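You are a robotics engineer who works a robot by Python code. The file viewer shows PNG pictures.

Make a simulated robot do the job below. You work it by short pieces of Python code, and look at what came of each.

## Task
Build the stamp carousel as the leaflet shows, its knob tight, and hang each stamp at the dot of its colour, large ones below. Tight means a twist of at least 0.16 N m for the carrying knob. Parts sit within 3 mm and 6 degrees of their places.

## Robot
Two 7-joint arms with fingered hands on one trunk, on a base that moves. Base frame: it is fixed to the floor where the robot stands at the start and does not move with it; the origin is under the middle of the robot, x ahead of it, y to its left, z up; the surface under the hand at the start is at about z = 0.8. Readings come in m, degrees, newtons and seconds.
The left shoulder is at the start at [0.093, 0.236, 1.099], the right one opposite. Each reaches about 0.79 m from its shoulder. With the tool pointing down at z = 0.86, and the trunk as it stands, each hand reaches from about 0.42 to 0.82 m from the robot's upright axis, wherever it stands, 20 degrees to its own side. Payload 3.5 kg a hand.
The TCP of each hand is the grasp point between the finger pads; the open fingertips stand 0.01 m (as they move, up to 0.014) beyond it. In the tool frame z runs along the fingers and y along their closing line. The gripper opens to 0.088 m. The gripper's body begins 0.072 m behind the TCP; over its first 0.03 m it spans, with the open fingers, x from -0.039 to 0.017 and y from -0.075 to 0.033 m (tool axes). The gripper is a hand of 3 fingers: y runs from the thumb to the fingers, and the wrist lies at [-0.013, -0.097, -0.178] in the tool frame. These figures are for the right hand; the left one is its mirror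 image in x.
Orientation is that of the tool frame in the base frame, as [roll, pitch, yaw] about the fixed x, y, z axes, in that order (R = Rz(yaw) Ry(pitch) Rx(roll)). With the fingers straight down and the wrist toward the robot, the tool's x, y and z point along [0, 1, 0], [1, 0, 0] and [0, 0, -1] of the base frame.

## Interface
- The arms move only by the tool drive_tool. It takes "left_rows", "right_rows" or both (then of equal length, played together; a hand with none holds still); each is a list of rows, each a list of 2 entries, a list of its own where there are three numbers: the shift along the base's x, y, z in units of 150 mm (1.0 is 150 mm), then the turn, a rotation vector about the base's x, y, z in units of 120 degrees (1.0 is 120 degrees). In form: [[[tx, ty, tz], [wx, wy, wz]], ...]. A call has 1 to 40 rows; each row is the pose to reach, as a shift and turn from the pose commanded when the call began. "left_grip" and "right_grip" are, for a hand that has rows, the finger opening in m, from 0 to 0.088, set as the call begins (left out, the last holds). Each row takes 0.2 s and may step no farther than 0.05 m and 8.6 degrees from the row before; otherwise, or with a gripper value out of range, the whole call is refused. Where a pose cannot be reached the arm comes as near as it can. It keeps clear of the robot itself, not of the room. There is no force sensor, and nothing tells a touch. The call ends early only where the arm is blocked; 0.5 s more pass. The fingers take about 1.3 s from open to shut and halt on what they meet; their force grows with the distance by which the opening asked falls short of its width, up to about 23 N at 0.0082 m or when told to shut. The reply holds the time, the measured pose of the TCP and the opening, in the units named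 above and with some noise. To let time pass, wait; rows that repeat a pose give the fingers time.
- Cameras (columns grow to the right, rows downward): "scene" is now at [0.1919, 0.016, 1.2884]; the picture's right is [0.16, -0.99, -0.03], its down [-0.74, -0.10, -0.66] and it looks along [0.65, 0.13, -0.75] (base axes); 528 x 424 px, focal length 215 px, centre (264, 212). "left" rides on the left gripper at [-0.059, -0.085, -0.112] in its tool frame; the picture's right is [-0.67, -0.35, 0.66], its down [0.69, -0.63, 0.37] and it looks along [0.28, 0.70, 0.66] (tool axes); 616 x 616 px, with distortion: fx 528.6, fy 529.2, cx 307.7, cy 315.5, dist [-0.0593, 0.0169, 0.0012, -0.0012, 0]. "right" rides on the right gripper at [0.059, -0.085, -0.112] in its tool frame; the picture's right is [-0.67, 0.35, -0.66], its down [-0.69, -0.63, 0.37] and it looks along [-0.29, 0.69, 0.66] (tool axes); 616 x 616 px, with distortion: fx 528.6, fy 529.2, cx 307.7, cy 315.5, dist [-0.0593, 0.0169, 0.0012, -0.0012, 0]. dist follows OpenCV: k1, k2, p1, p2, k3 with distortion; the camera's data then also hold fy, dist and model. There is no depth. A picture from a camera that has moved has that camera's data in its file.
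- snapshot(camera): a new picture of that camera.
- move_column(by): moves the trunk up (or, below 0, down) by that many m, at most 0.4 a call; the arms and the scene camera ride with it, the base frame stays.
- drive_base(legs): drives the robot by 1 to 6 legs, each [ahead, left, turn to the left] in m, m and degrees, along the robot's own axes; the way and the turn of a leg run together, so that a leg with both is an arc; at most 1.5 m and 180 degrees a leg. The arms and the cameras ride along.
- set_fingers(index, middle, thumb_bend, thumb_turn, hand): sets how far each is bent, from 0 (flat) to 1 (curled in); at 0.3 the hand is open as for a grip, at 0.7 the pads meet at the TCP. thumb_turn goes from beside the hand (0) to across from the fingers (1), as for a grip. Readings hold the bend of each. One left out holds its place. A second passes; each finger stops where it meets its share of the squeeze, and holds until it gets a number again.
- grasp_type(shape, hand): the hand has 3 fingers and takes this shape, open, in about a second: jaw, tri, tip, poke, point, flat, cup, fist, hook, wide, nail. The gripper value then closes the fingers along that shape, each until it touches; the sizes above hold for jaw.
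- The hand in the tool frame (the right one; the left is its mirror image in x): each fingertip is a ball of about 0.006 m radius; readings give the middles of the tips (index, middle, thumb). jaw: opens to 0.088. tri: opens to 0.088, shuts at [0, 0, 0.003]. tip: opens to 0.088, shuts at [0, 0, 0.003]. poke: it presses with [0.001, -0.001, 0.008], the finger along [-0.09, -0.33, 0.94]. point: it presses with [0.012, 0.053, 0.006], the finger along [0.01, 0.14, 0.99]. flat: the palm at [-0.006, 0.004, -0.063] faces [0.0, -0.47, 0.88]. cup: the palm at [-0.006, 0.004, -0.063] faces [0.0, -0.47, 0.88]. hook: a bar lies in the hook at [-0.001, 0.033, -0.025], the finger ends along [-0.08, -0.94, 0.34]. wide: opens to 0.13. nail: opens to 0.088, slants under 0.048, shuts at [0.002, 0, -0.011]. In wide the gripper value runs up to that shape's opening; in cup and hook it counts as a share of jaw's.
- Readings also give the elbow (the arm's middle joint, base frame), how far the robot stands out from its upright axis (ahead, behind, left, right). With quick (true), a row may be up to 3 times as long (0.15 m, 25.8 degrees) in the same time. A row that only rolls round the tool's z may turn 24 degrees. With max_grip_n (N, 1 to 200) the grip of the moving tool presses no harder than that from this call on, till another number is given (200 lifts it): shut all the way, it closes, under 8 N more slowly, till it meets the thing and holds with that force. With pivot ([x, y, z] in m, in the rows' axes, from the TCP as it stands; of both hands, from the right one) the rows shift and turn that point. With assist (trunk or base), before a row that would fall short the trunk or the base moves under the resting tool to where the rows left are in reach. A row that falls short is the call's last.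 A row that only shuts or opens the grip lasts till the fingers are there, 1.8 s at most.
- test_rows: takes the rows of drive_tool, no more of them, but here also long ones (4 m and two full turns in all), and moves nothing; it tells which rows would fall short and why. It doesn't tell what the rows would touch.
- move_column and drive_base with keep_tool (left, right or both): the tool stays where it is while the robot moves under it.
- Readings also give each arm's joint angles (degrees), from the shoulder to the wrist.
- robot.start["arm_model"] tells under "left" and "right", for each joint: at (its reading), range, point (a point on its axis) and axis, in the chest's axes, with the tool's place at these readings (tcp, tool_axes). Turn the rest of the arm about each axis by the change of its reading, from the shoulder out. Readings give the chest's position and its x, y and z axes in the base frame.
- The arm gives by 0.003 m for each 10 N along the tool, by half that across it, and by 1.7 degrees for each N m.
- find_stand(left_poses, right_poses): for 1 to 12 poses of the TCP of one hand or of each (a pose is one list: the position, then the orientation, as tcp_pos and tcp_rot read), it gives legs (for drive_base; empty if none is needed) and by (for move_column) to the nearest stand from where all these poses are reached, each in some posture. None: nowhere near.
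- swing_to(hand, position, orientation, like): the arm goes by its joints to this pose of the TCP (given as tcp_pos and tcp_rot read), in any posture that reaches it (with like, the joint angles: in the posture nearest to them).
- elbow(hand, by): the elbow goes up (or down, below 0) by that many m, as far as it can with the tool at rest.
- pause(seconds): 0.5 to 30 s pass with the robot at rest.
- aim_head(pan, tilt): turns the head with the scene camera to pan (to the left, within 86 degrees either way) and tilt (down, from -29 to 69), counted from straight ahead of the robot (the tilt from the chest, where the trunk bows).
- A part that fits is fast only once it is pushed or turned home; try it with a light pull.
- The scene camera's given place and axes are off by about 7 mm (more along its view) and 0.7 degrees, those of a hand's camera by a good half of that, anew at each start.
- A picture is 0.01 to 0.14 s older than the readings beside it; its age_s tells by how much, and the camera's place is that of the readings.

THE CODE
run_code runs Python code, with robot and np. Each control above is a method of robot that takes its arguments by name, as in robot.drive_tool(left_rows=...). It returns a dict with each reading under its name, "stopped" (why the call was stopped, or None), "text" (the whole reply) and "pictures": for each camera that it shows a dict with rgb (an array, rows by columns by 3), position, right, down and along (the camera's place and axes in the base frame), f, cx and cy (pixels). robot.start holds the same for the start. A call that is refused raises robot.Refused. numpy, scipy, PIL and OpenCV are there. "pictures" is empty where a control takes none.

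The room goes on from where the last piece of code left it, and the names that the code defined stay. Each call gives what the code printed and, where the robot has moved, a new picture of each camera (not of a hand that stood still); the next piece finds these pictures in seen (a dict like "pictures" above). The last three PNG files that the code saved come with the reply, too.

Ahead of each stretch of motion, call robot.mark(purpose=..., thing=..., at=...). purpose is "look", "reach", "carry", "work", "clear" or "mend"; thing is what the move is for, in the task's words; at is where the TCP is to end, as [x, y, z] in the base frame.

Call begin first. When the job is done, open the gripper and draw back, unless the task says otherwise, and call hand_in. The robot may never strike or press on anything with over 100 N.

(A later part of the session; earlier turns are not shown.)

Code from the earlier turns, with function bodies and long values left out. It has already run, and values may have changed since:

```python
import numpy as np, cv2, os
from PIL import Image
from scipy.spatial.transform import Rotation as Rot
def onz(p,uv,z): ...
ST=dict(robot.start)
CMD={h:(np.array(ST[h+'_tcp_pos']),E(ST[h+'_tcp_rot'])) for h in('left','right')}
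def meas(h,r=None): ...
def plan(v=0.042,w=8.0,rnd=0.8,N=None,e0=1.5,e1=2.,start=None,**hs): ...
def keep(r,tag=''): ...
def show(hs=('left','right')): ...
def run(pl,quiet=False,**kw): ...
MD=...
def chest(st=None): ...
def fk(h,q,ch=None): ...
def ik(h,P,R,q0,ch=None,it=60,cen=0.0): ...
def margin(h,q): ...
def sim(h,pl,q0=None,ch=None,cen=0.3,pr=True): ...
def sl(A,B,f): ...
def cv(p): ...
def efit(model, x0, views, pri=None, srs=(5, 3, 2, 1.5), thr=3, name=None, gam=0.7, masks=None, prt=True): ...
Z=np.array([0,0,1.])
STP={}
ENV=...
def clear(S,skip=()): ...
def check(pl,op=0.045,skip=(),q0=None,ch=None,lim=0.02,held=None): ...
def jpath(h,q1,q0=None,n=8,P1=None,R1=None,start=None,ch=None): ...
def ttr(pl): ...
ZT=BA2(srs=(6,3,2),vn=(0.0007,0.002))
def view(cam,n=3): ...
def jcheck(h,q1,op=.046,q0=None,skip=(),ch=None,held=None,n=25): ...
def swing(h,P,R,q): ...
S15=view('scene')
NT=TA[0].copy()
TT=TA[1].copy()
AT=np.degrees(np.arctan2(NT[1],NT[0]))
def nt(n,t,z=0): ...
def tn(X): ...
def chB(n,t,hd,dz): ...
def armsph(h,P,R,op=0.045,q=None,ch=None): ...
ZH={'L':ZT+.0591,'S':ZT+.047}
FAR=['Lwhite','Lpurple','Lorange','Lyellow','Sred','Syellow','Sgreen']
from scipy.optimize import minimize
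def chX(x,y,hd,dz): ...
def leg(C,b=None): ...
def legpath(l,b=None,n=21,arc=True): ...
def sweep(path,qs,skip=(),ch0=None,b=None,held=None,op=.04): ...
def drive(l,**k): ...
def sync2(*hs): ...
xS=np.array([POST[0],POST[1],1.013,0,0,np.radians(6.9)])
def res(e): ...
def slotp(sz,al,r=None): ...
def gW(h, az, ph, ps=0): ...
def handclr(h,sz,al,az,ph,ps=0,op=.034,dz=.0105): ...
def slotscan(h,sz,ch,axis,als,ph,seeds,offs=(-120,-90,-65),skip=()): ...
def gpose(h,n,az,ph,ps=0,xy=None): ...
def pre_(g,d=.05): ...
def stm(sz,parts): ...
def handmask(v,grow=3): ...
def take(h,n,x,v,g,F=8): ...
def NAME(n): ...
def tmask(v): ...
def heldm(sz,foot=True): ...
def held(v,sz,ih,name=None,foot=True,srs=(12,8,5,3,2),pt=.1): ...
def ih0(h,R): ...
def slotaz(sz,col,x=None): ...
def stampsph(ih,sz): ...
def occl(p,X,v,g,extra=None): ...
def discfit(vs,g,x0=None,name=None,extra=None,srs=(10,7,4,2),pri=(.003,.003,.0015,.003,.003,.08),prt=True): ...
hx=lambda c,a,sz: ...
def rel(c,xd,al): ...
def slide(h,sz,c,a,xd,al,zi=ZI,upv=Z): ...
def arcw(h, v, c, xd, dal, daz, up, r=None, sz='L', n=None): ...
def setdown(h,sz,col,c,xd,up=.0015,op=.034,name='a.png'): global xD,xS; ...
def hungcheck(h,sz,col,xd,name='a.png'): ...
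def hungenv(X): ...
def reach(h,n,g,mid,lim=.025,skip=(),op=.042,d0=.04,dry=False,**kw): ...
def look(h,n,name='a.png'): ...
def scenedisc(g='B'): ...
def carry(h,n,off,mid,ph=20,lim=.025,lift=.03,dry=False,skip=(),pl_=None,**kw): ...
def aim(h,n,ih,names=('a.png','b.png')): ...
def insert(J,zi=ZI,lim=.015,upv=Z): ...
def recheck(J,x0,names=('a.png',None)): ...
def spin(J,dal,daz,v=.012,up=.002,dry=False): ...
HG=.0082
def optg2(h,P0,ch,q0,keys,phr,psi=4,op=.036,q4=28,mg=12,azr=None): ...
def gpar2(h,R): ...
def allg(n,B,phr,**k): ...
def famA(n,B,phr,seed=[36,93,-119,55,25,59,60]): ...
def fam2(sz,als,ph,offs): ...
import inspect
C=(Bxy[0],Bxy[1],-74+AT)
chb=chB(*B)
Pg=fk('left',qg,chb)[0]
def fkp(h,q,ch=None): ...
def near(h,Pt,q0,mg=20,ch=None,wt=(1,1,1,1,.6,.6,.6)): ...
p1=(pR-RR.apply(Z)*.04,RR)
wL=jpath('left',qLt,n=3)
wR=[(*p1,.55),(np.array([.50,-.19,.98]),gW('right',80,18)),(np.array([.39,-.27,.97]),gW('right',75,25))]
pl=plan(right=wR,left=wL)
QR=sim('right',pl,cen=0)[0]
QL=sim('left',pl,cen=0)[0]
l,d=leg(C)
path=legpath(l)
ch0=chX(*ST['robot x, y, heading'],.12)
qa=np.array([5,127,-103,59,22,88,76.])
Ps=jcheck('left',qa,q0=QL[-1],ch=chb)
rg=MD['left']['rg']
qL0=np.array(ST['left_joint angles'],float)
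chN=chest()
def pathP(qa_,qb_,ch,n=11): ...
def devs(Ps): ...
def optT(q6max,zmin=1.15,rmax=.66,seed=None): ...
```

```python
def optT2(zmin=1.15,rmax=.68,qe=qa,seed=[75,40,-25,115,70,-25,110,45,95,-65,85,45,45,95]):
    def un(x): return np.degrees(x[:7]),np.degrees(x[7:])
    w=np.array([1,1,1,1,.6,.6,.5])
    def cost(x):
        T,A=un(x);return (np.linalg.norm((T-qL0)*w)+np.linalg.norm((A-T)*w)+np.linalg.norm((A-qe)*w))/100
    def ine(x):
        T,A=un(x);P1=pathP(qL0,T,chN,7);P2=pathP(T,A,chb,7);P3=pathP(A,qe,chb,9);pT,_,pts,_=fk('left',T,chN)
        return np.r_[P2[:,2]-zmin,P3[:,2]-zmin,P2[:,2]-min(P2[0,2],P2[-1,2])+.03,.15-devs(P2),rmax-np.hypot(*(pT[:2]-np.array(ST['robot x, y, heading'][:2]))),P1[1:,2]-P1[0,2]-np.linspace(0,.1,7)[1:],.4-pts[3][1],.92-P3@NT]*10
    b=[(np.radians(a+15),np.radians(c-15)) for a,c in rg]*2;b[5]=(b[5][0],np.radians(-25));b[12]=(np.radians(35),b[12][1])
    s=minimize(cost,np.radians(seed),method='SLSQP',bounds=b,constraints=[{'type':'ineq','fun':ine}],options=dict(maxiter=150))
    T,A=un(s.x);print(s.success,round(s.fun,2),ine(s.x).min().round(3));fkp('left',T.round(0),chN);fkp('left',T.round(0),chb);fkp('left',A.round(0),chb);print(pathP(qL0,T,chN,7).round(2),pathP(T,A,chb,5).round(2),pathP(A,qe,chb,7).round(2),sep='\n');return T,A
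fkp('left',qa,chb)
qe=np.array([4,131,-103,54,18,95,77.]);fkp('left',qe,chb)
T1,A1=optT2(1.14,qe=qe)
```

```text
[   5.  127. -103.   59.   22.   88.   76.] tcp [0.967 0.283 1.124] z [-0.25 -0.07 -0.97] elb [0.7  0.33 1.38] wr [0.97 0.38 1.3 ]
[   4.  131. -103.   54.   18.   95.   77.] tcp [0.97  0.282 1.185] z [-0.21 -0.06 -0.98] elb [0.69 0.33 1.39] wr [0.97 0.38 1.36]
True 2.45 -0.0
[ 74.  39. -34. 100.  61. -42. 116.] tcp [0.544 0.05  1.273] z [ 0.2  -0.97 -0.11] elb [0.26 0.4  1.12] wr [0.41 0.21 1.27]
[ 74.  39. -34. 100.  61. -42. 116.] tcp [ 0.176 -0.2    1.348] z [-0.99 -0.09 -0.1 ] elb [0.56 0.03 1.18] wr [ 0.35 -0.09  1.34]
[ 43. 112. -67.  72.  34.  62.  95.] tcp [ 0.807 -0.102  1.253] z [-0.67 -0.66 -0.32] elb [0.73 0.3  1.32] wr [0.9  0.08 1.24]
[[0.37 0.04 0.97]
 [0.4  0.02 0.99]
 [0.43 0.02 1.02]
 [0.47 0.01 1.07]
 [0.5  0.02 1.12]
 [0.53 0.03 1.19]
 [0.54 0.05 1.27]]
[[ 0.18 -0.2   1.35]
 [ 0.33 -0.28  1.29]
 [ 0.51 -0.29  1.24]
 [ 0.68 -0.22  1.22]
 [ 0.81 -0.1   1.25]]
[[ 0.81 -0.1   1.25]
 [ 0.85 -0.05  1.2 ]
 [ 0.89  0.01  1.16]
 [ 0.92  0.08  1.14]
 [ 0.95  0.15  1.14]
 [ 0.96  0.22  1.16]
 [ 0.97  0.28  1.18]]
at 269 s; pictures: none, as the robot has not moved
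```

```python
T=T1.round(0);A=A1.round(0);qm=np.array([64,29,-29,126,80,-122,116.]);fkp('left',qm)
w1=jpath('left',qm,n=2);wL=w1+jpath('left',T,qm,n=5,start=w1[-1])
pl=plan(right=wR,left=wL);check(pl,op=.034,lim=.06);QR=sim('right',pl,cen=0)[0];QL=sim('left',pl,cen=0)[0];fkp('left',QL[-1].round(0));ttr(pl)
sweep(path,{'left':QL[-1],'right':QR[-1]},ch0=ch0)
Ps=jcheck('left',A,q0=QL[-1],ch=chb);print(devs(Ps).max(),Ps[:,2].min())
Ps=jcheck('left',qe,q0=A,ch=chb)
```

```text
[  64.   29.  -29.  126.   80. -122.  116.] tcp [0.429 0.079 1.109] z [ 0.2  -0.42 -0.89] elb [0.26 0.37 1.05] wr [0.3  0.16 1.24]
right 13 rows ikerr 0.0000 margin [103.  52.  89.  43.  71.  77.  54.] end [ 52.  95. -58. 101. -62.  81. 103.] {'tubeS': (59, 0), 'discB': (8, 0), 'tubeL2': (45, 0), 'discS': (11, 1), 'hung': (0, 0)}
left 13 rows ikerr 0.0001 margin [102.  42. 103.  17.  86.  35.  50.] end [ 66.  19. -13.  99.  64. -62. 102.] {'discS': (47, 0)}
sim err max 0.0001 min margin [102.  56.  97.  43.  70.  71.  54.] end [ 36.  91. -37. 101. -70.  87. 106.]
sim err max 0.0002 min margin [106.  27. 106.  17.  87.  32.  53.] end [ 64.   4.   0.  99.  62. -75.  93.]
[ 64.   4.   0.  99.  62. -75.  93.] tcp [0.546 0.046 1.269] z [ 0.21 -0.97 -0.1 ] elb [0.27 0.26 1.02] wr [0.42 0.2  1.26]
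13 rows: every row is in reach
{'lknob': (51, 20), 'lcollar': (69, 20), 'ldiscS': (45, 20), 'edge': (29, 20), 'sillbody': (74, 20)}
{'strut': (47, np.float64(0.79)), 'knob': (47, np.float64(0.04)), 'discS': (44, np.float64(0.04))}
0.1724955883734852 1.2067573748022207
{'wall': (16, np.float64(0.62))}
at 269 s; pictures: scene
```

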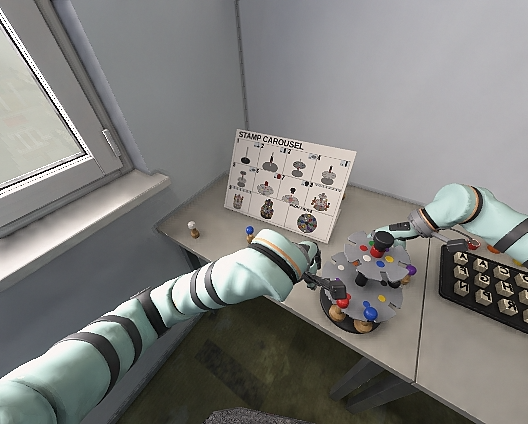

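```python
for Tt in([85,45,-45,100,61,-60,116],[88,50,-50,105,70,-70,116],[85,55,-50,100,75,-70,116],[80,60,-45,100,80,-70,116]):
    Tt=np.array(Tt,float);wL=w1+jpath('left',Tt,qm,n=5,start=w1[-1])
    pl=plan(right=wR,left=wL);QL=sim('left',pl,cen=0,pr=False)[0];print(len(QL));fkp('left',QL[-1].round(0))
    sweep(path,{'left':QL[-1],'right':QR[-1]},ch0=ch0)
    Ps=jcheck('left',A,q0=QL[-1],ch=chb);print(devs(Ps).max().round(3),Ps[:,2].min().round(3),Ps[[0,-1],2].round(3))
```

```text
11
[ 70.  13.  -9.  99.  56. -88.  94.] tcp [0.562 0.064 1.248] z [ 0.38 -0.78 -0.49] elb [0.28 0.29 1.06] wr [0.41 0.18 1.3 ]
{'lknob': (54, 20), 'lcollar': (79, 20), 'ldiscS': (72, 20), 'edge': (29, 20), 'sillbody': (74, 20)}
{}
0.17 1.199 [1.321 1.253]
10
[  69.   17.  -12.  103.   63. -104.   98.] tcp [0.544 0.089 1.204] z [ 0.34 -0.64 -0.69] elb [0.28 0.31 1.06] wr [0.39 0.19 1.29]
{'lknob': (58, 20), 'lcollar': (83, 20), 'ldiscS': (74, 20), 'edge': (29, 20), 'sillbody': (74, 20)}
{}
0.176 1.184 [1.286 1.253]
10
[  67.   21.   -8.   98.   65. -106.  101.] tcp [0.572 0.156 1.182] z [ 0.36 -0.63 -0.69] elb [0.27 0.33 1.06] wr [0.42 0.24 1.29]
{'lknob': (70, 20), 'ldiscS': (78, 20), 'edge': (29, 20), 'sillbody': (74, 20)}
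{}
0.153 1.194 [1.264 1.253]
11
[  65.   25.   -2.   99.   70. -109.  105.] tcp [0.567 0.211 1.192] z [ 0.39 -0.66 -0.64] elb [0.26 0.36 1.06] wr [0.41 0.29 1.29]
{'lknob': (83, 20), 'ldiscS': (83, 20), 'edge': (29, 20), 'sillbody': (74, 20)}
{}
0.141 1.206 [1.262 1.253]
at 269 s; pictures: none, as the robot has not moved
```

```python
check(pl,op=.034,lim=.06)
if ttr(pl):
    robot.mark(purpose='clear',thing='large green stamp',at=[float(a) for a in pl['right'][0][-1]])
    run(pl)
    v=view('scene',2);Image.fromarray(v['rgb']).resize((1056,848),Image.LANCZOS).save('a.png')
```

```text
right 11 rows ikerr 0.0000 margin [104.  52.  91.  43.  71.  76.  54.] end [ 50.  95. -56. 101. -62.  81. 103.] {'tubeS': (60, 0), 'discB': (9, 0), 'tubeL2': (46, 0), 'discS': (11, 1), 'hung': (1, 0)}
left 11 rows ikerr 0.0001 margin [101.  44. 103.  17.  85.  35.  50.] end [ 69.  46. -24.  99.  77. -88. 112.] {'discS': (47, 0)}
11 rows: every row is in reach
11 rows
right [ 0.3881 -0.2708  0.9701] [-180.0, -25.2, 165.1] open 0.0333 err mm [-1.9 -0.8  0.1] deg [0.05 0.19 0.1 ] q [36.0, 91.7, -37.6, 101.4, -69.1, 86.1, 105.9] elb [0.1857, -0.4949, 1.1785]
left [0.5676 0.2124 1.1833] [177.5, 49.1, 116.5] open 0.0327 err mm [-1.6  1.8 -0.9] deg [ 0.17  0.05 -0.03] q [64.4, 26.1, -3.3, 99.7, 70.7, -108.8, 105.9] elb [0.2572, 0.3649, 1.0557]
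t 271.8 chest [-0.0166, 0.0108, 1.1677] [ 0.982  0.145 -0.121] base [-0.0245, 0.0086, 8.2]
at 272 s; pictures: scene, right, left, a.png
```

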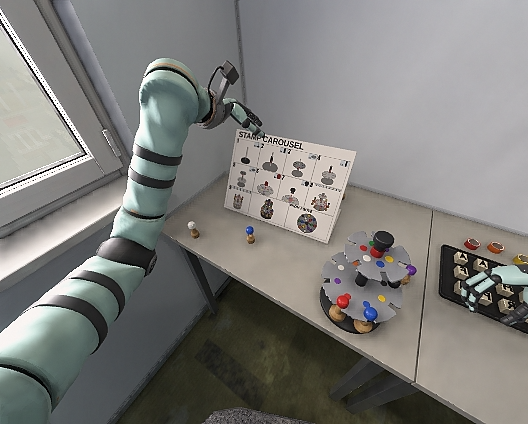

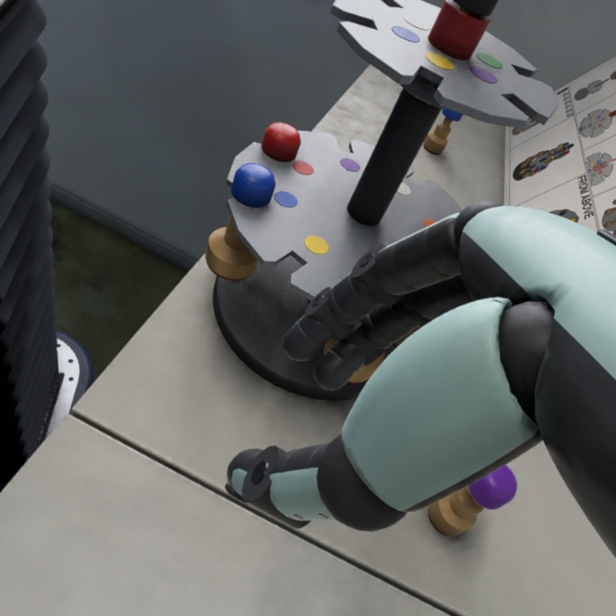

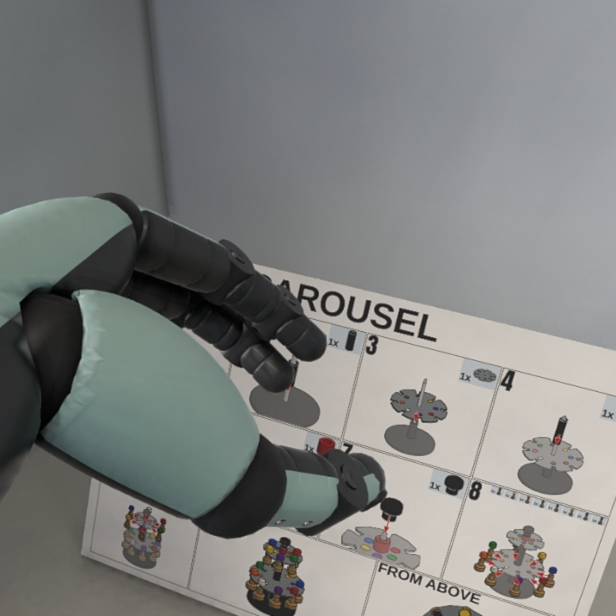

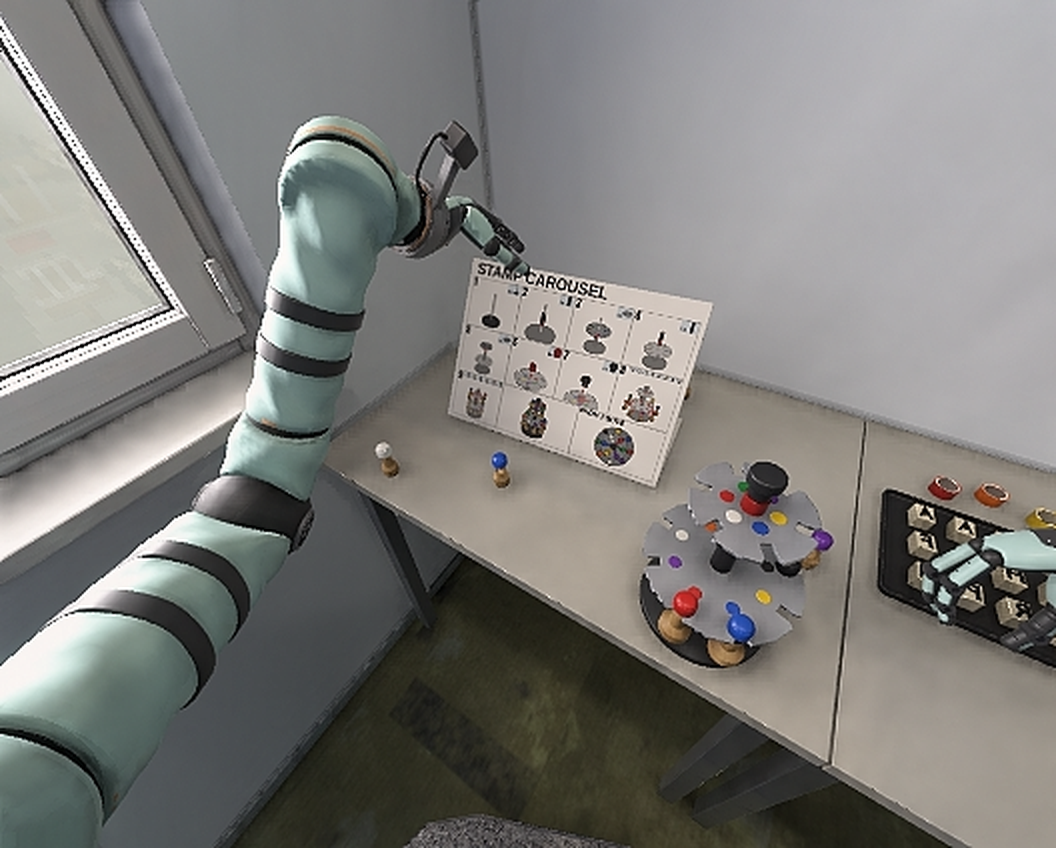

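```python
M=nt(.035,.2);CM=(M[0],M[1],-26+AT);l1,_=leg(CM);l2,_=leg(C,CM);path=legpath(l1)+legpath(l2,CM)
print(np.round(l1,3),np.round(l2,3),[tuple(tn(np.array([a,b,0]))[:2].round(3).tolist()) for a,b,c in path[::5]])
sweep(path,{'left':ST['left_joint angles'],'right':ST['right_joint angles']},ch0=ch0)
robot.mark(purpose='reach',thing='large yellow stamp',at=[float(a) for a in Pg])
r=robot.move_column(by=.05);keep(r);print(r['stopped']);
for h in CMD: CMD[h]=meas(h)
show()
sweep(path,{'left':ST['left_joint angles'],'right':ST['right_joint angles']})
```

```text
[  0.057   0.206 -48.6  ] [ -0.1     0.185 -48.   ] [(-0.026, 0.002), (-0.027, 0.055), (-0.017, 0.108), (0.004, 0.157), (0.035, 0.2), (0.037, 0.242), (0.049, 0.293), (0.071, 0.341), (0.103, 0.382)]
{'lknob': (88, 41), 'ldiscS': (87, 41), 'edge': (29, 41), 'sillbody': (74, 41)}
None
left [0.5698 0.211  1.2333] [177.5, 49.1, 116.5] open 0.0327 err mm [0. 0. 0.] deg [0. 0. 0.] q [65.2, 37.1, -16.5, 95.3, 73.6, -93.8, 107.2] elb [0.2311, 0.4108, 1.1446]
right [ 0.3903 -0.2709  1.0184] [179.8, -24.9, 165.2] open 0.0333 err mm [0. 0. 0.] deg [0. 0. 0.] q [38.6, 88.3, -41.9, 97.9, -71.2, 87.8, 105.2] elb [0.1826, -0.4923, 1.2219]
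t 273.0 chest [-0.0311, 0.0099, 1.2202] [ 0.987  0.146 -0.073] base [-0.0245, 0.0086, 8.2]
{'edge': (29, 41), 'sillbody': (74, 41)}
at 273 s; pictures: scene, right, left
```

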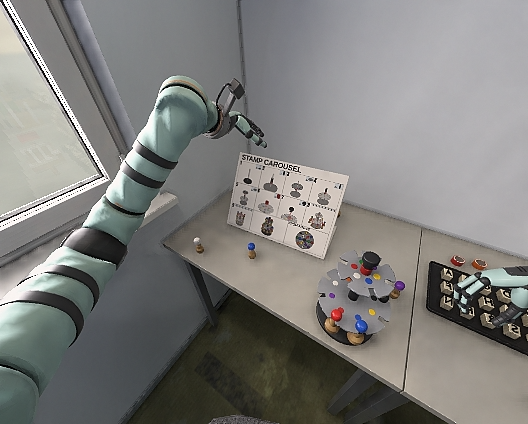

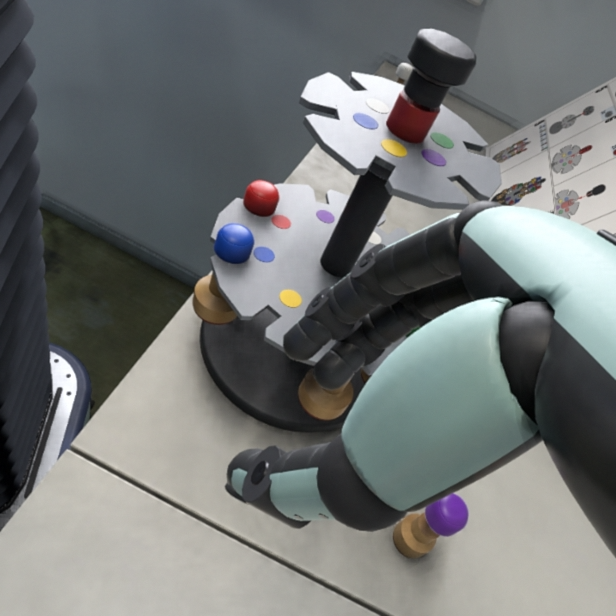

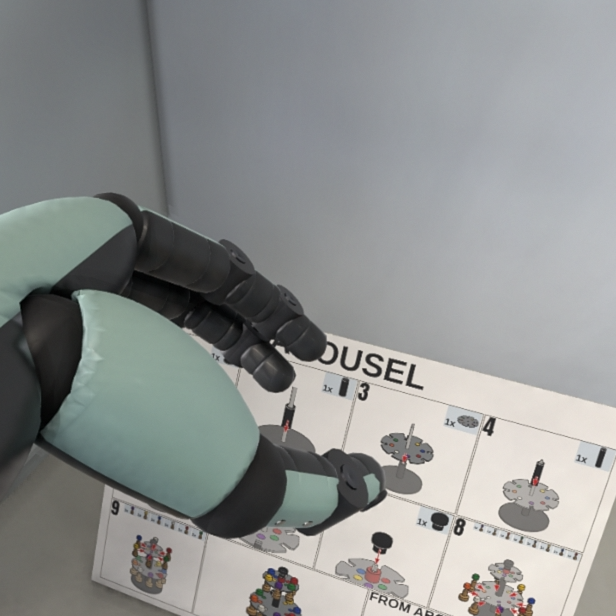

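```python
S_before=view('scene',3)
Bxy=nt(.108,.39);C=(Bxy[0],Bxy[1],-74+AT);l2,_=leg(C,CM)
r=drive([l1,l2]);print(r['text'][:400])
```

```text
base [0.197, 0.3566, -88.1] n,t [0.102 0.394] hd rel -73.7
left [ 0.3286 -0.2596  1.236 ] [177.3, 49.1, 19.7] open 0.0327 err mm [-4.4 -3.3  2.7] deg [-0.12 -0.04 -0.35] q [65.2, 37.1, -16.4, 95.4, 73.6, -94.0, 107.3] elb [0.5646, 0.0478, 1.1468]
right [-0.1275 -0.0258  1.0208] [179.9, -25.3, 68.5] open 0.0333 err mm [-1.2 -0.8  2.4] deg [ 0.41 -0.06 -0.36] q [38.9, 88.3, -42.0, 97.7, -71.4, 88.4, 105.3] elb [-0.3279, 0.2035, 1.2221]
t 278.3 chest [0.1964, 0.3614, 1.2193] [ 0.031 -0.997 -0.072] base [0.197, 0.3566, -88.1]
t: 278.3
left_tcp_pos: [0.3286, -0.2596, 1.236]
left_tcp_rot: [177.3, 49.1, 19.7]
left_opening: 0.0327
left_shape: jaw
left_bend: [0.55, 0.54, 0.56, 1.0]
left_fingertips: [[-0.0046, 0.023, 0.0031], [0.0096, 0.0232, 0.003], [-0.0008, -0.0221, 0.0035]]
left_joint angles: [65.2, 37.1, -16.4, 95.4, 73.6, -94.0, 107.3]
left_elbow: [0.5646, 0.0478, 1.1468]
right_tcp_pos: [-0.1275, -0.0258, 1.0208]
right
at 278 s; pictures: scene, right, left
```

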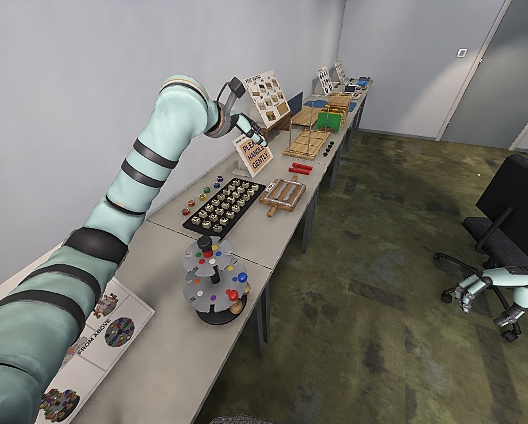

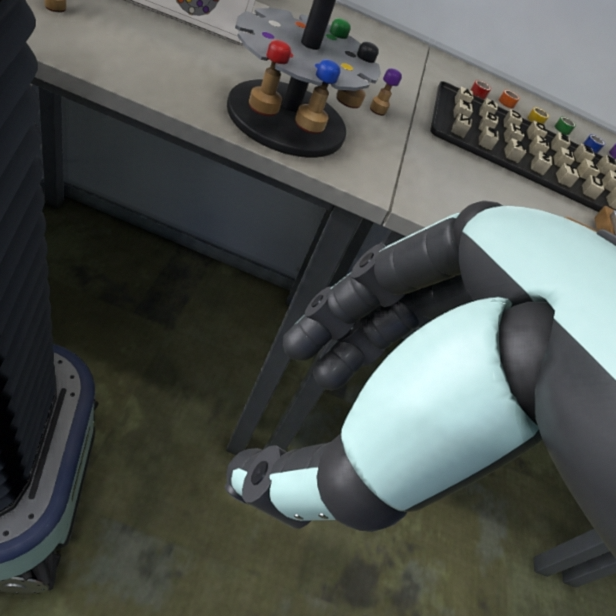

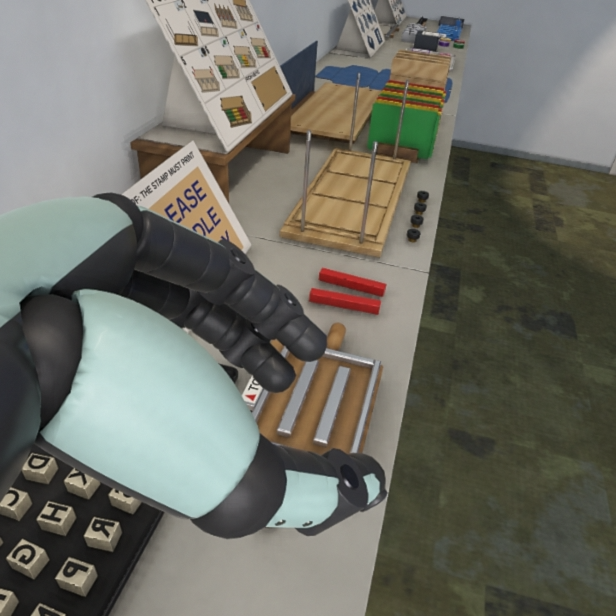

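```python
sync2()
s=view('scene',3);s['e']=S15['e'];x,g=discfit([s],'B',srs=(6,4,3,2),pri=(.01,.01,.0003,.003,.003,.1),name='a.png')
x0=xS.copy();x0[5]=np.radians(194);x,g=discfit([s],'S',x0,srs=(6,4,3,2),pri=(.01,.01,.0003,.003,.003,.2),name='b.png')
if g>.7: xS[5]=x[5]
vr=view('right');x,g=discfit([vr],'B',srs=(8,5,3,2),pri=(.01,.01,.0003,.003,.003,.1))
print(ST['chest position'],chB(.102,.394,-73.7,.12)[0])
```

```text
disc B [ 0.4303 -0.0725  0.9009] yaw 238.67 good 0.99 of 128 ['yellow', 'orange', 'white', 'purple', 'red', 'blue']
disc S [ 0.4304 -0.0736  1.0129] yaw 193.24 good 1.00 of 103 ['blue', 'yellow', 'green', 'red', 'white']
disc B [ 0.4352 -0.0721  0.9009] yaw 238.61 good 0.95 of 121 ['yellow', 'black', 'green', 'orange', 'white', 'purple', 'blue']
[0.1964, 0.3614, 1.2193] [0.1966 0.3615 1.2186]
at 278 s; pictures: a.png, b.png
```

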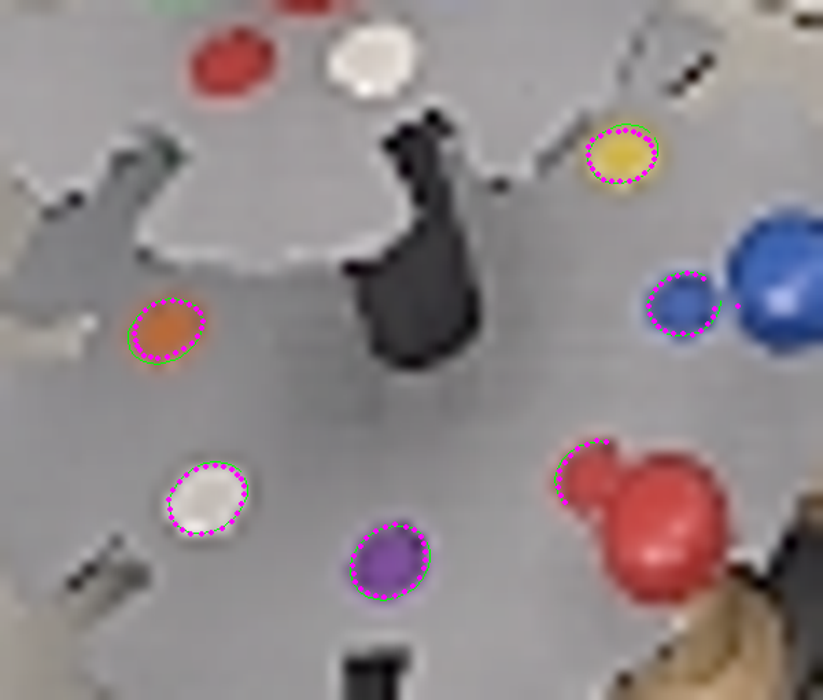

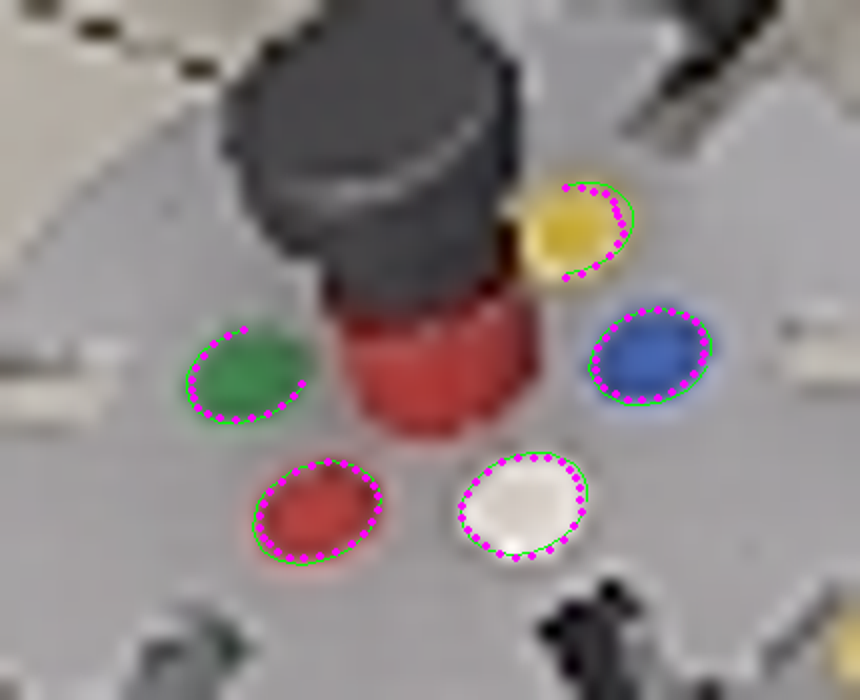

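```python
B=(.102,.394,-73.7,.12);chb=chest()
def famN(n,phr,seed=[36,93,-119,55,25,59,60],**k):
    ch=chest();P=np.array([*STP[n][:2],ZH[n[0]]+HG]);keys=['leaf','strut','wall','wallL']+[m for m in FAR if m!=n and m in ENV]
    return optg2('left',P,ch,ik('left',P,Rot.from_matrix(fk('left',seed,ch)[1]),seed,ch)[0],keys,phr,**k)
def follow(h,q,w,start,ch=None):
    pl=plan(**{h:w},start={h:start});Q,E=sim(h,pl,q0=q,ch=ch,cen=0,pr=False);return pl,Q,E
def chk(h,pl,Q,op=.04,skip=(),held=None,lim=.06):
    P,R=pl[h];best={}
    for i in range(len(P)):
        S=armsph(h,P[i],R[i],op,Q[i])
        if held is not None: S=np.r_[S,np.c_[P[i]+R[i].apply(held[:,:3]),held[:,3]]]
        for n,d in clear(S,skip).items():
            if d<best.get(n,(9,))[0]: best[n]=(d,i)
    print(len(P),'rows, margin',np.min([margin(h,q) for q in Q],0).round(0),'end',Q[-1].round(0),{n:(round(float(d)*1e3),i) for n,(d,i) in best.items() if d<lim})
r=famN('Lyellow',(12,20));qg=r[1];Rg=r[2];Pg=fk('left',qg)[0];print(r[0],qg.round(0),gpar2('left',Rg).round(0),Pg.round(3))
for PA,az,ph,ps in(((.80,-.05,1.22),-75,10,45),((.82,.0,1.21),-70,10,35),((.85,.08,1.2),-65,10,25)):
    RA=gW('left',az,ph,ps);w=[(Pg+Z*.2,Rg),(Pg+Z*.29+[-.02,-.04,0],sl(Rg,RA,.2)),(np.array(PA),RA)]
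    plb,Q,E=follow('left',qg,w,(Pg,Rg));chk('left',plb,Q,skip=('Lyellow',));qA=Q[-1]
    Ps=jcheck('left',qA);print('  swing dev',devs(Ps).max().round(3),'zmin',Ps[:,2].min().round(3))
```

```text
0.028667887777989683 [  0.  95. -97.  47.  40.  65.  69.] [-59.  12.  -4.] [0.971 0.287 0.87 ]
17 rows, margin [66.  1. 49. 39. 79. 83. 99.] end [ 25. 136. -61. 105.  85.  37.  29.] {'wall': (33, 0), 'leaf': (40, 0), 'strut': (44, 0), 'Sgreen': (30, 0)}
{}
  swing dev 0.111 zmin 1.133
16 rows, margin [66.  0. 50. 37. 98. 84. 98.] end [ 38. 141. -72. 107.  66.  24.  54.] {'wall': (33, 0), 'leaf': (40, 0), 'strut': (44, 0), 'Sgreen': (30, 0)}
{}
  swing dev 0.118 zmin 1.144
14 rows, margin [ 66.   0.  50.  39. 125.  85.  50.] end [ 63. 147. -87. 105. -10.  22. 122.] {'wall': (33, 0), 'leaf': (40, 0), 'strut': (44, 0), 'Sgreen': (30, 0)}
{}
  swing dev 0.165 zmin 1.2
at 278 s; pictures: none, as the robot has not moved
```

```python
def fkR(h,q): p,Rm=fk(h,q)[:2];return p,Rot.from_matrix(Rm)
for Aq in([43,112,-67,72,34,62,95],[35,116,-78,68,32,68,88],[30,118,-80,70,32,70,85]):
    PA,RA=fkR('left',np.array(Aq,float));print(PA.round(3),gpar2('left',RA).round(0))
    Ph=Pg+Z*.27-NT*.01-TT*.025
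    w=[(Pg+Z*.18,Rg),(Ph,sl(Rg,RA,.1)),((Ph+PA)/2+NT*.01-Z*.01,sl(Rg,RA,.55)),(PA,RA)]
    plb,Q,E=follow('left',qg,w,(Pg,Rg));chk('left',plb,Q,skip=('Lyellow',));qA=Q[-1]
    Ps=jcheck('left',qA);print('  swing dev',devs(Ps).max().round(3),'zmin',Ps[:,2].min().round(3))
    plf,Q,E=follow('left',qA,w[-2::-1]+[(Pg,Rg)],(PA,RA));chk('left',plf,Q,skip=('Lyellow',))
```

```text
[ 0.801 -0.094  1.256] [-60.  67.  36.]
19 rows, margin [ 66.  16.  49.  47. 125.  73.  78.] end [ 16. 112. -42.  71.  36.  63.  94.] {'wall': (33, 0), 'leaf': (39, 0), 'strut': (44, 0), 'Sgreen': (30, 0)}
{'strut': (43, np.float64(0.67))}
  swing dev 0.148 zmin 1.171
19 rows, margin [ 63.  16.  51.  45. 124.  72.  79.] end [ -1.  95. -94.  47.  39.  65.  69.] {'table': (58, 18), 'wall': (33, 16), 'leaf': (28, 18), 'strut': (41, 18), 'Sgreen': (26, 18)}
[ 0.871 -0.019  1.175] [-62.  50.  29.]
16 rows, margin [ 66.  18.  50.  47. 125.  77.  86.] end [ 14. 117. -61.  67.  37.  70.  86.] {'wall': (33, 0), 'leaf': (40, 0), 'strut': (44, 0), 'Sgreen': (30, 0)}
{'wall': (42, np.float64(1.0)), 'leaf': (12, np.float64(0.62)), 'strut': (28, np.float64(0.62))}
  swing dev 0.183 zmin 1.086
16 rows, margin [ 64.  18.  50.  45. 125.  77.  87.] end [ -0.  95. -96.  47.  39.  65.  69.] {'table': (58, 15), 'wall': (33, 13), 'leaf': (28, 15), 'strut': (40, 15), 'Sgreen': (26, 15)}
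[0.876 0.012 1.147] [-63.  45.  26.]
15 rows, margin [ 66.  18.  50.  47. 125.  78.  89.] end [ 13. 119. -67.  70.  37.  72.  83.] {'wall': (33, 0), 'leaf': (40, 0), 'strut': (44, 0), 'Sgreen': (30, 0)}
{'wall': (45, np.float64(1.0)), 'leaf': (-4, np.float64(0.62)), 'strut': (23, np.float64(0.58))}
  swing dev 0.192 zmin 1.057
15 rows, margin [ 65.  18.  50.  45. 124.  78.  90.] end [  0.  95. -96.  47.  40.  65.  69.] {'table': (58, 14), 'wall': (33, 12), 'leaf': (28, 14), 'strut': (40, 14), 'Sgreen': (26, 14)}
at 278 s; pictures: none, as the robot has not moved
```

```python
res={}
for Aq in([43,115,-62,70,34,62,95],[40,115,-55,70,40,55,95],[45,110,-55,75,40,45,95],[35,118,-55,68,38,66,90]):
    PA,RA=fkR('left',np.array(Aq,float));print(PA.round(3),gpar2('left',RA).round(0))
    Ph=Pg+Z*.27-NT*.01-TT*.025
    w=[(Pg+Z*.18,Rg),(Ph,sl(Rg,RA,.1)),((Ph+PA)/2+NT*.01-Z*.01,sl(Rg,RA,.55)),(PA,RA)]
    plb,Q,E=follow('left',qg,w,(Pg,Rg));chk('left',plb,Q,skip=('Lyellow',));qA=Q[-1]
    Ps=jcheck('left',qA);print('  swing dev',devs(Ps).max().round(3),'zmin',Ps[:,2].min().round(3),Ps[0,2].round(3));res[tuple(Aq)]=(PA,RA,qA,w)
```

```text
[ 0.81  -0.087  1.316] [-58.  66.  43.]
19 rows, margin [ 66.  15.  49.  47. 121.  72.  81.] end [ 14. 117. -39.  69.  41.  66.  91.] {'wall': (33, 0), 'leaf': (40, 0), 'strut': (44, 0), 'Sgreen': (30, 0)}
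{'strut': (48, np.float64(0.62))}
  swing dev 0.165 zmin 1.182 1.238
[ 0.817 -0.1    1.348] [-51.  71.  45.]
19 rows, margin [ 66.  14.  49.  47. 114.  73.  81.] end [ 12. 118. -33.  68.  47.  59.  91.] {'wall': (33, 0), 'leaf': (40, 0), 'strut': (44, 0), 'Sgreen': (30, 0)}
{}
  swing dev 0.167 zmin 1.185 1.238
[ 0.779 -0.14   1.319] [-53.  70.  43.]
20 rows, margin [ 66.  12.  49.  47. 114.  75.  75.] end [ 13. 109. -21.  73.  38.  44.  97.] {'wall': (33, 0), 'leaf': (40, 0), 'strut': (44, 0), 'Sgreen': (30, 0)}
{}
  swing dev 0.134 zmin 1.202 1.238
[ 0.82  -0.072  1.353] [-57.  66.  49.]
19 rows, margin [ 66.  14.  49.  47. 118.  70.  86.] end [ 14. 121. -41.  67.  45.  71.  86.] {'wall': (33, 0), 'leaf': (40, 0), 'strut': (44, 0), 'Sgreen': (30, 0)}
{}
  swing dev 0.181 zmin 1.183 1.238
at 278 s; pictures: none, as the robot has not moved
```

```python
PA,RA,qA,w=res[(45,110,-55,75,40,45,95)]
robot.mark(purpose='reach',thing='large yellow stamp',at=[float(a) for a in Pg])
swing('left',PA,RA,qA)
wf=w[-2:0:-1]+[(Pg+Z*.15,Rg)]
pl=plan(left=wf);Q,E=sim('left',pl,cen=0);chk('left',pl,Q);ttr(pl)
plf,Q,E=follow('left',Q[-1],[(Pg,Rg)],wf[-1]);chk('left',plf,Q,skip=('Lyellow',))
```

```text
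Traceback (most recent call last):
  File "code220", line 3, in <module>
    swing('left',PA,RA,qA)
    ~~~~~^^^^^^^^^^^^^^^^^
  File "code69", line 8, in swing
    CMD[h]=(np.array(P,float),R);show((h,));return r
                                 ~~~~^^^^^^
  File "code6", line 68, in show
    p,R=meas(h); print(h,p,ST[h+'_tcp_rot'],'open',ST[h+'_opening'],'err mm',np.round((p-CMD[h][0])*1000,1),'deg',np.round((R*CMD[h][1].inv()).as_rotvec(degrees=True),2),'q',ST[h+'_joint angles'],'elb',ST[h+'_elbow'])
        ~~~~^^^
  File "code6", line 20, in meas
    r=r or ST; return np.array(r[h+'_tcp_pos']),E(r[h+'_tcp_rot'])
                                                ~^^^^^^^^^^^^^^^^^
TypeError: 'numpy.ndarray' object is not callable
at 282 s; pictures: scene, left
```

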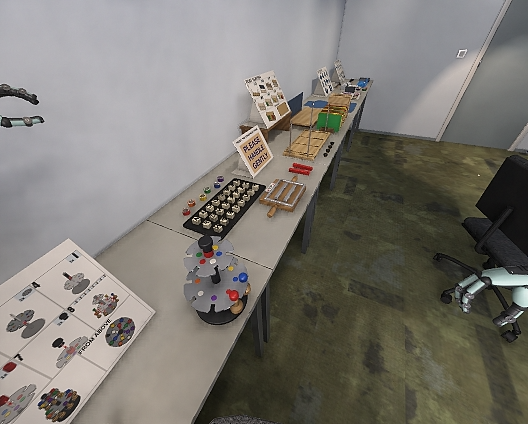

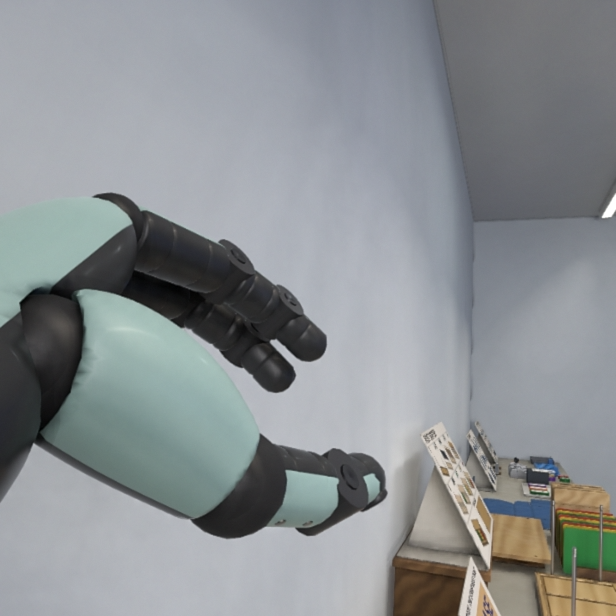

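```python
def E(r): return Rot.from_euler('xyz',r,degrees=True)
import types,dis
mine=set('A T B C M P Q w l d s x g r path res near follow chk devs qa qe rg qg Rg Pg q e c p1 p2 q2 wR wL QR QL pR RR pL RL ch0 chN chb A1 T1 T2 A2_ qm w1 Tt Ps CM l1 l2 x0 vr PA RA Ph qA plb plf Aq al off m lf yw cs best v a ih J J2 xd Pe az ph ps Pt dz n phr f h k fkp fkR pathP optT optT2 famN S_before Bxy qL0 qR0 qLt qRt'.split())
def gl(co):
    o={i.argval for i in dis.get_instructions(co) if i.opname=='LOAD_GLOBAL'}
    for k_ in co.co_consts:
        if isinstance(k_,types.CodeType): o|=gl(k_)
    return o
for n_,f_ in list(globals().items())+[('ENV.'+k_,f_) for k_,f_ in ENV.items()]:
    if isinstance(f_,types.FunctionType) and f_.__code__.co_filename.startswith('code'):
        u_=gl(f_.__code__)&mine
        if u_: print(n_,f_.__code__.co_filename,u_)
show(('left',));print(qA.round(0))
```

```text
fam2 code187 {'chb'}
optT code209 {'fkp', 'qL0', 'chb', 'pathP', 'qa', 'chN', 'rg', 'Pg', 'devs'}
optT2 code210 {'fkp', 'qL0', 'chb', 'pathP', 'chN', 'rg', 'devs'}
left [ 0.7781 -0.1398  1.32  ] [110.3, 43.7, -24.3] open 0.0327 err mm [-1.   0.5  0.8] deg [-0.1   0.28 -0.09] q [13.6, 111.4, -24.9, 74.9, 43.6, 45.4, 93.4] elb [0.7225, 0.3072, 1.3196]
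t 281.7 chest [0.1973, 0.3614, 1.22] [ 0.031 -0.997 -0.071] base [0.1969, 0.3565, -88.1]
[ 13. 109. -21.  73.  38.  44.  97.]
at 282 s; pictures: none, as the robot has not moved
```

```python
wf=w[-2:0:-1]+[(Pg+Z*.15,Rg)]
pl=plan(left=wf);Q,Er=sim('left',pl,cen=0);chk('left',pl,Q)
plf,Q2,Er=follow('left',Q[-1],[(Pg,Rg)],wf[-1]);chk('left',plf,Q2,skip=('Lyellow',))
if ttr(pl):
    run(pl,left_grip=.04)
    v=view('left');Image.fromarray(v['rgb']).resize((1232,1232),Image.LANCZOS).save('a.png')
```

```text
sim err max 0.0001 min margin [ 62.  12.  51.  59. 111.  73.  79.] end [ -4. 117. -94.  61.  33.  74.  72.]
17 rows, margin [ 62.  12.  51.  59. 111.  73.  79.] end [ -4. 117. -94.  61.  33.  74.  72.] {'wall': (33, 16)}
6 rows, margin [ 62.  31.  53.  46. 125.  92. 101.] end [ -2.  95. -93.  48.  39.  64.  69.] {'table': (58, 5), 'wall': (33, 0), 'leaf': (29, 5), 'strut': (41, 5), 'Sgreen': (26, 5)}
17 rows: every row is in reach
17 rows
left [0.9723 0.2879 1.0203] [-176.0, 12.1, 32.3] open 0.0381 err mm [0.9 0.5 0.4] deg [-0.13  0.04  0.08] q [-0.3, 117.7, -98.0, 61.8, 32.9, 74.2, 71.3] elb [0.7187, 0.3336, 1.3286]
t 286.1 chest [0.2003, 0.3627, 1.2179] [ 0.031 -0.997 -0.071] base [0.1969, 0.3565, -88.1]
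  (moving: left 2 of 3 alike)
at 286 s; pictures: scene, left, a.png
```

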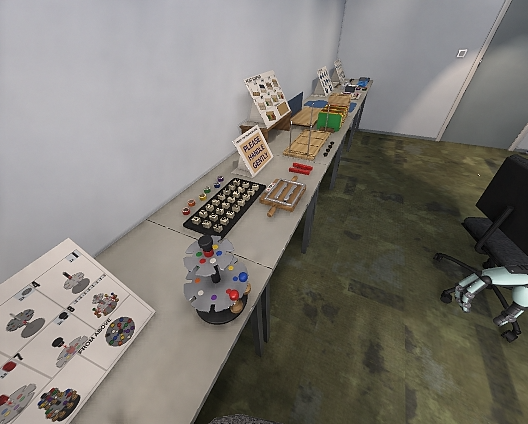

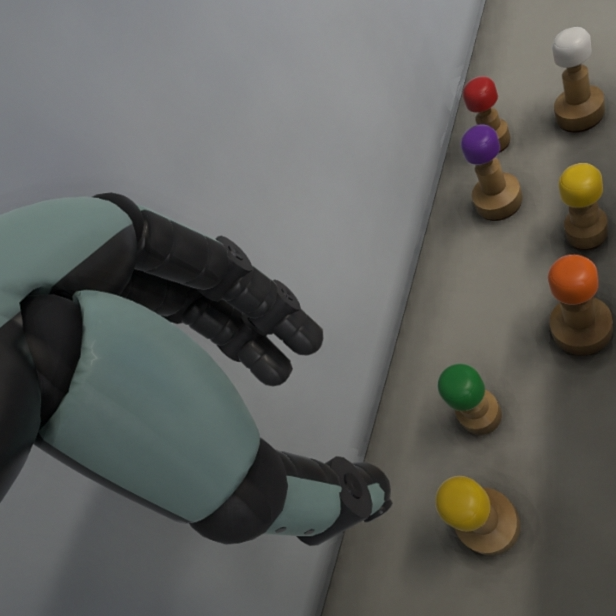

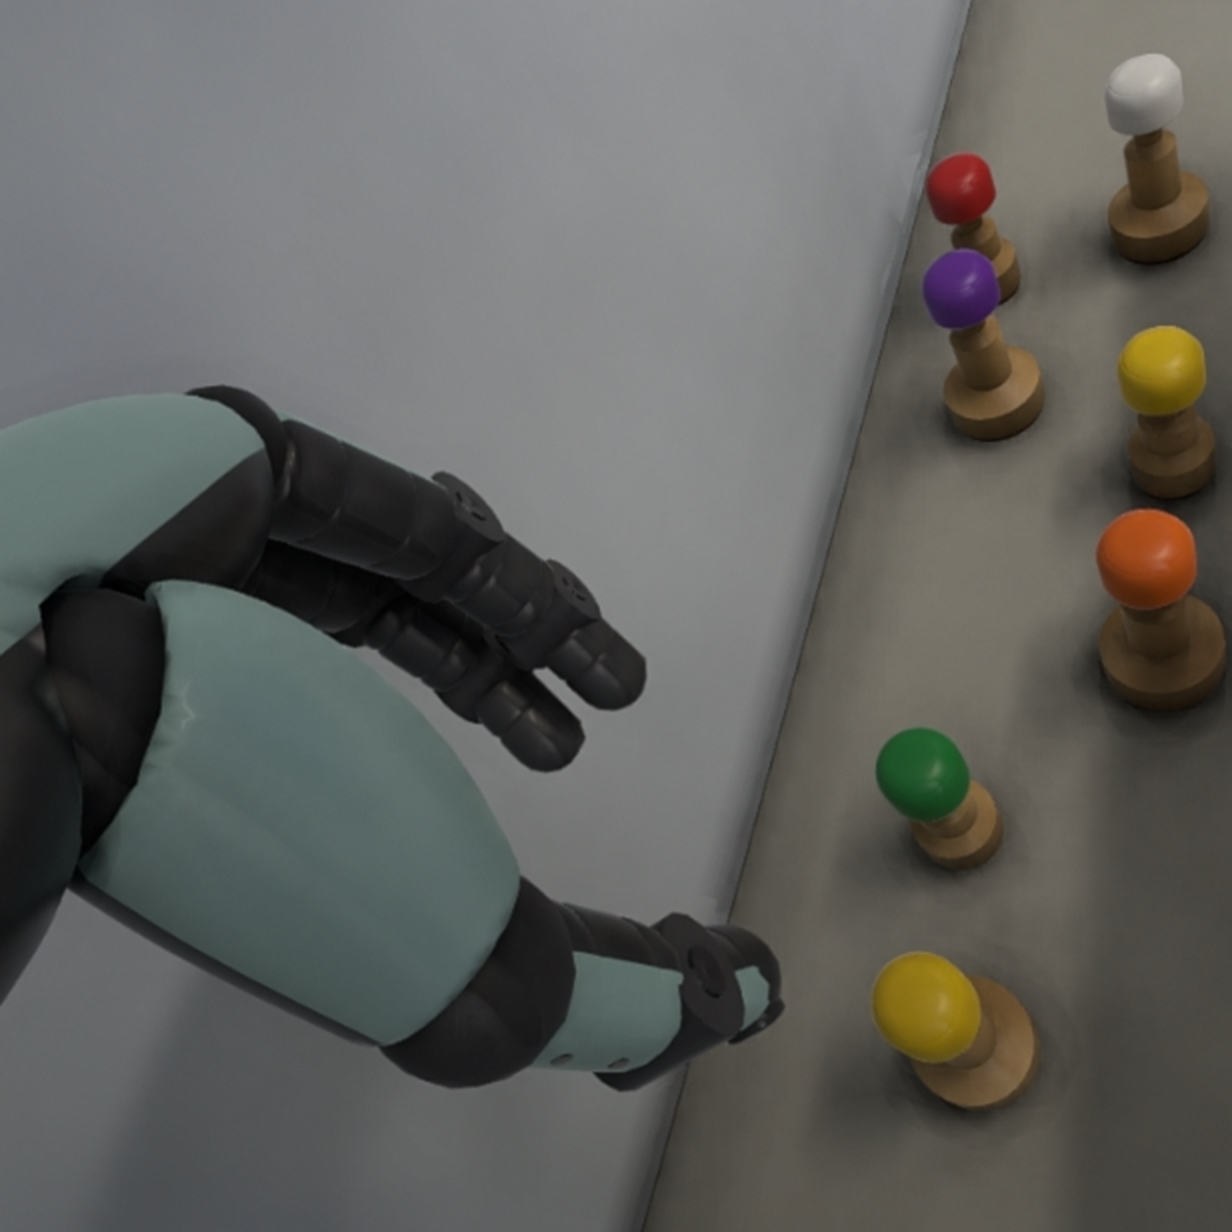

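```python
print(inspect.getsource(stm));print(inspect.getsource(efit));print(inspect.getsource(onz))
v=view('left',4);VF=v;p=cv(v)
heads={'Lwhite':(572,47),'Sred':(480,94),'Lpurple':(480,144),'Syellow':(581,185),'Lorange':(573,279),'Sgreen':(461,387),'Lyellow':(463,503)}
for n,uv in heads.items():
    X=onz(p,uv,ZH[n[0]]+.009);print(n,X.round(4),((X[:2]-STP[n][:2])*1e3).round(1))
for uv in((486,0),(430,225),(363,460),(321,615)): print(tn(onz(p,uv,ZT)).round(4))
print({n:np.round(STP[n],4) for n in STP})
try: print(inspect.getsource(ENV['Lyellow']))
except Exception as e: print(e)
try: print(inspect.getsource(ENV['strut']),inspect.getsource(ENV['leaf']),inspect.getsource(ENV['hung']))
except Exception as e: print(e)
```

```text
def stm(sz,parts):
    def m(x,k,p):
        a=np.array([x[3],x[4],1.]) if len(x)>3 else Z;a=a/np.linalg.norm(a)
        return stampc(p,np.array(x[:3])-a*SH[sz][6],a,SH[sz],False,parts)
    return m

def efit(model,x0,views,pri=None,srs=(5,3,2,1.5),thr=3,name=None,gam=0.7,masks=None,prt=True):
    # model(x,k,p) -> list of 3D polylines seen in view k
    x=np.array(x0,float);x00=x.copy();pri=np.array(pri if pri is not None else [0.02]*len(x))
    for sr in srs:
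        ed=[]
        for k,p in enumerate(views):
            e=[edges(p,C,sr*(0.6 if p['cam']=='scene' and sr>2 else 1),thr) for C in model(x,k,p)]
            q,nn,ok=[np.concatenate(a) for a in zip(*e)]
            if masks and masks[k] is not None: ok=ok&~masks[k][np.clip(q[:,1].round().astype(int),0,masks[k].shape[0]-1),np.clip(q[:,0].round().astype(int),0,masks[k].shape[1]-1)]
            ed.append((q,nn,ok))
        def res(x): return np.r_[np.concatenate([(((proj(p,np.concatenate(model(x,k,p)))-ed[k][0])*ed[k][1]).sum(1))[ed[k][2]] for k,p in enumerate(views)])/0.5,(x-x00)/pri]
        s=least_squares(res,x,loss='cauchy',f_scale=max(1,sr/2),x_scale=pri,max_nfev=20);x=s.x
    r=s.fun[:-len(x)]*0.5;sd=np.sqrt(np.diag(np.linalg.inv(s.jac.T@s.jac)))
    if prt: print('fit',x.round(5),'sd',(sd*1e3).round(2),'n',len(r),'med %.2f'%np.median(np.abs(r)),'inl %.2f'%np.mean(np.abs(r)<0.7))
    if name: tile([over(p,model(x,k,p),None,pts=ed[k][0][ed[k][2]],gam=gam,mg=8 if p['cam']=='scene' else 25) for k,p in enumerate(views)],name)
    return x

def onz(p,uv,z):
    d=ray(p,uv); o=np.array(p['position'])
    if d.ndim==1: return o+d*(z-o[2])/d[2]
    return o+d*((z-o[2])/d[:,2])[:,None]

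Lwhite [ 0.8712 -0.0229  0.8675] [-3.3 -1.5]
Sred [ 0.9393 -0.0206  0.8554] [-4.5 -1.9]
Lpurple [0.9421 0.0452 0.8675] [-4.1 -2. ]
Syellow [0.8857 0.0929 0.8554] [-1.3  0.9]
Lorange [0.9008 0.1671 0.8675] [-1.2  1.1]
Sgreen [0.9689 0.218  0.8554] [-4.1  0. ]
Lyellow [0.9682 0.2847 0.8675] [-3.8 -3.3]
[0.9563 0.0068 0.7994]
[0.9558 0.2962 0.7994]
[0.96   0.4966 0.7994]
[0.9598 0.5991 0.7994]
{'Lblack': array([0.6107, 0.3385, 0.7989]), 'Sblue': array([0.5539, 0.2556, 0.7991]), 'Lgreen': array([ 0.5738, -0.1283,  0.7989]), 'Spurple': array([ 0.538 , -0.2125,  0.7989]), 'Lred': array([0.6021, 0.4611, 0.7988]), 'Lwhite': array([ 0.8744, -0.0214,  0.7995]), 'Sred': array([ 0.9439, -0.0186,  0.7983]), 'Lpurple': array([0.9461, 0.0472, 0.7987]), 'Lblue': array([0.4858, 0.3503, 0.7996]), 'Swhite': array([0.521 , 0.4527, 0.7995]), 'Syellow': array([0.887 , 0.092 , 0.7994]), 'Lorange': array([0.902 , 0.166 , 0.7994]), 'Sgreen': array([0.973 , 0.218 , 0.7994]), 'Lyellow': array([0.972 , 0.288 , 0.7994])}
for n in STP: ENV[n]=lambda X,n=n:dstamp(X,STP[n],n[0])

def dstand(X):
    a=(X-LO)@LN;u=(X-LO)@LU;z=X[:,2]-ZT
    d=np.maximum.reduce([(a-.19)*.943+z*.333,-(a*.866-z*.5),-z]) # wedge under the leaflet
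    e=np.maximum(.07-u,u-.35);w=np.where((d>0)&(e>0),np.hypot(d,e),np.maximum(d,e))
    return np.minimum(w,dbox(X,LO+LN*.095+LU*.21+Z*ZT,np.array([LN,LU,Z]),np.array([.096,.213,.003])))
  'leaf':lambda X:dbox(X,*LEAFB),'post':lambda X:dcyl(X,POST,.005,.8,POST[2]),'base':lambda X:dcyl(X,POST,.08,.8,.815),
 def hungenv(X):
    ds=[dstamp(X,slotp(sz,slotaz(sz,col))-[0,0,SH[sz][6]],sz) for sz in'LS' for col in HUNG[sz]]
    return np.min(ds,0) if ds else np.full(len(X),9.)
at 286 s; pictures: none, as the robot has not moved
```

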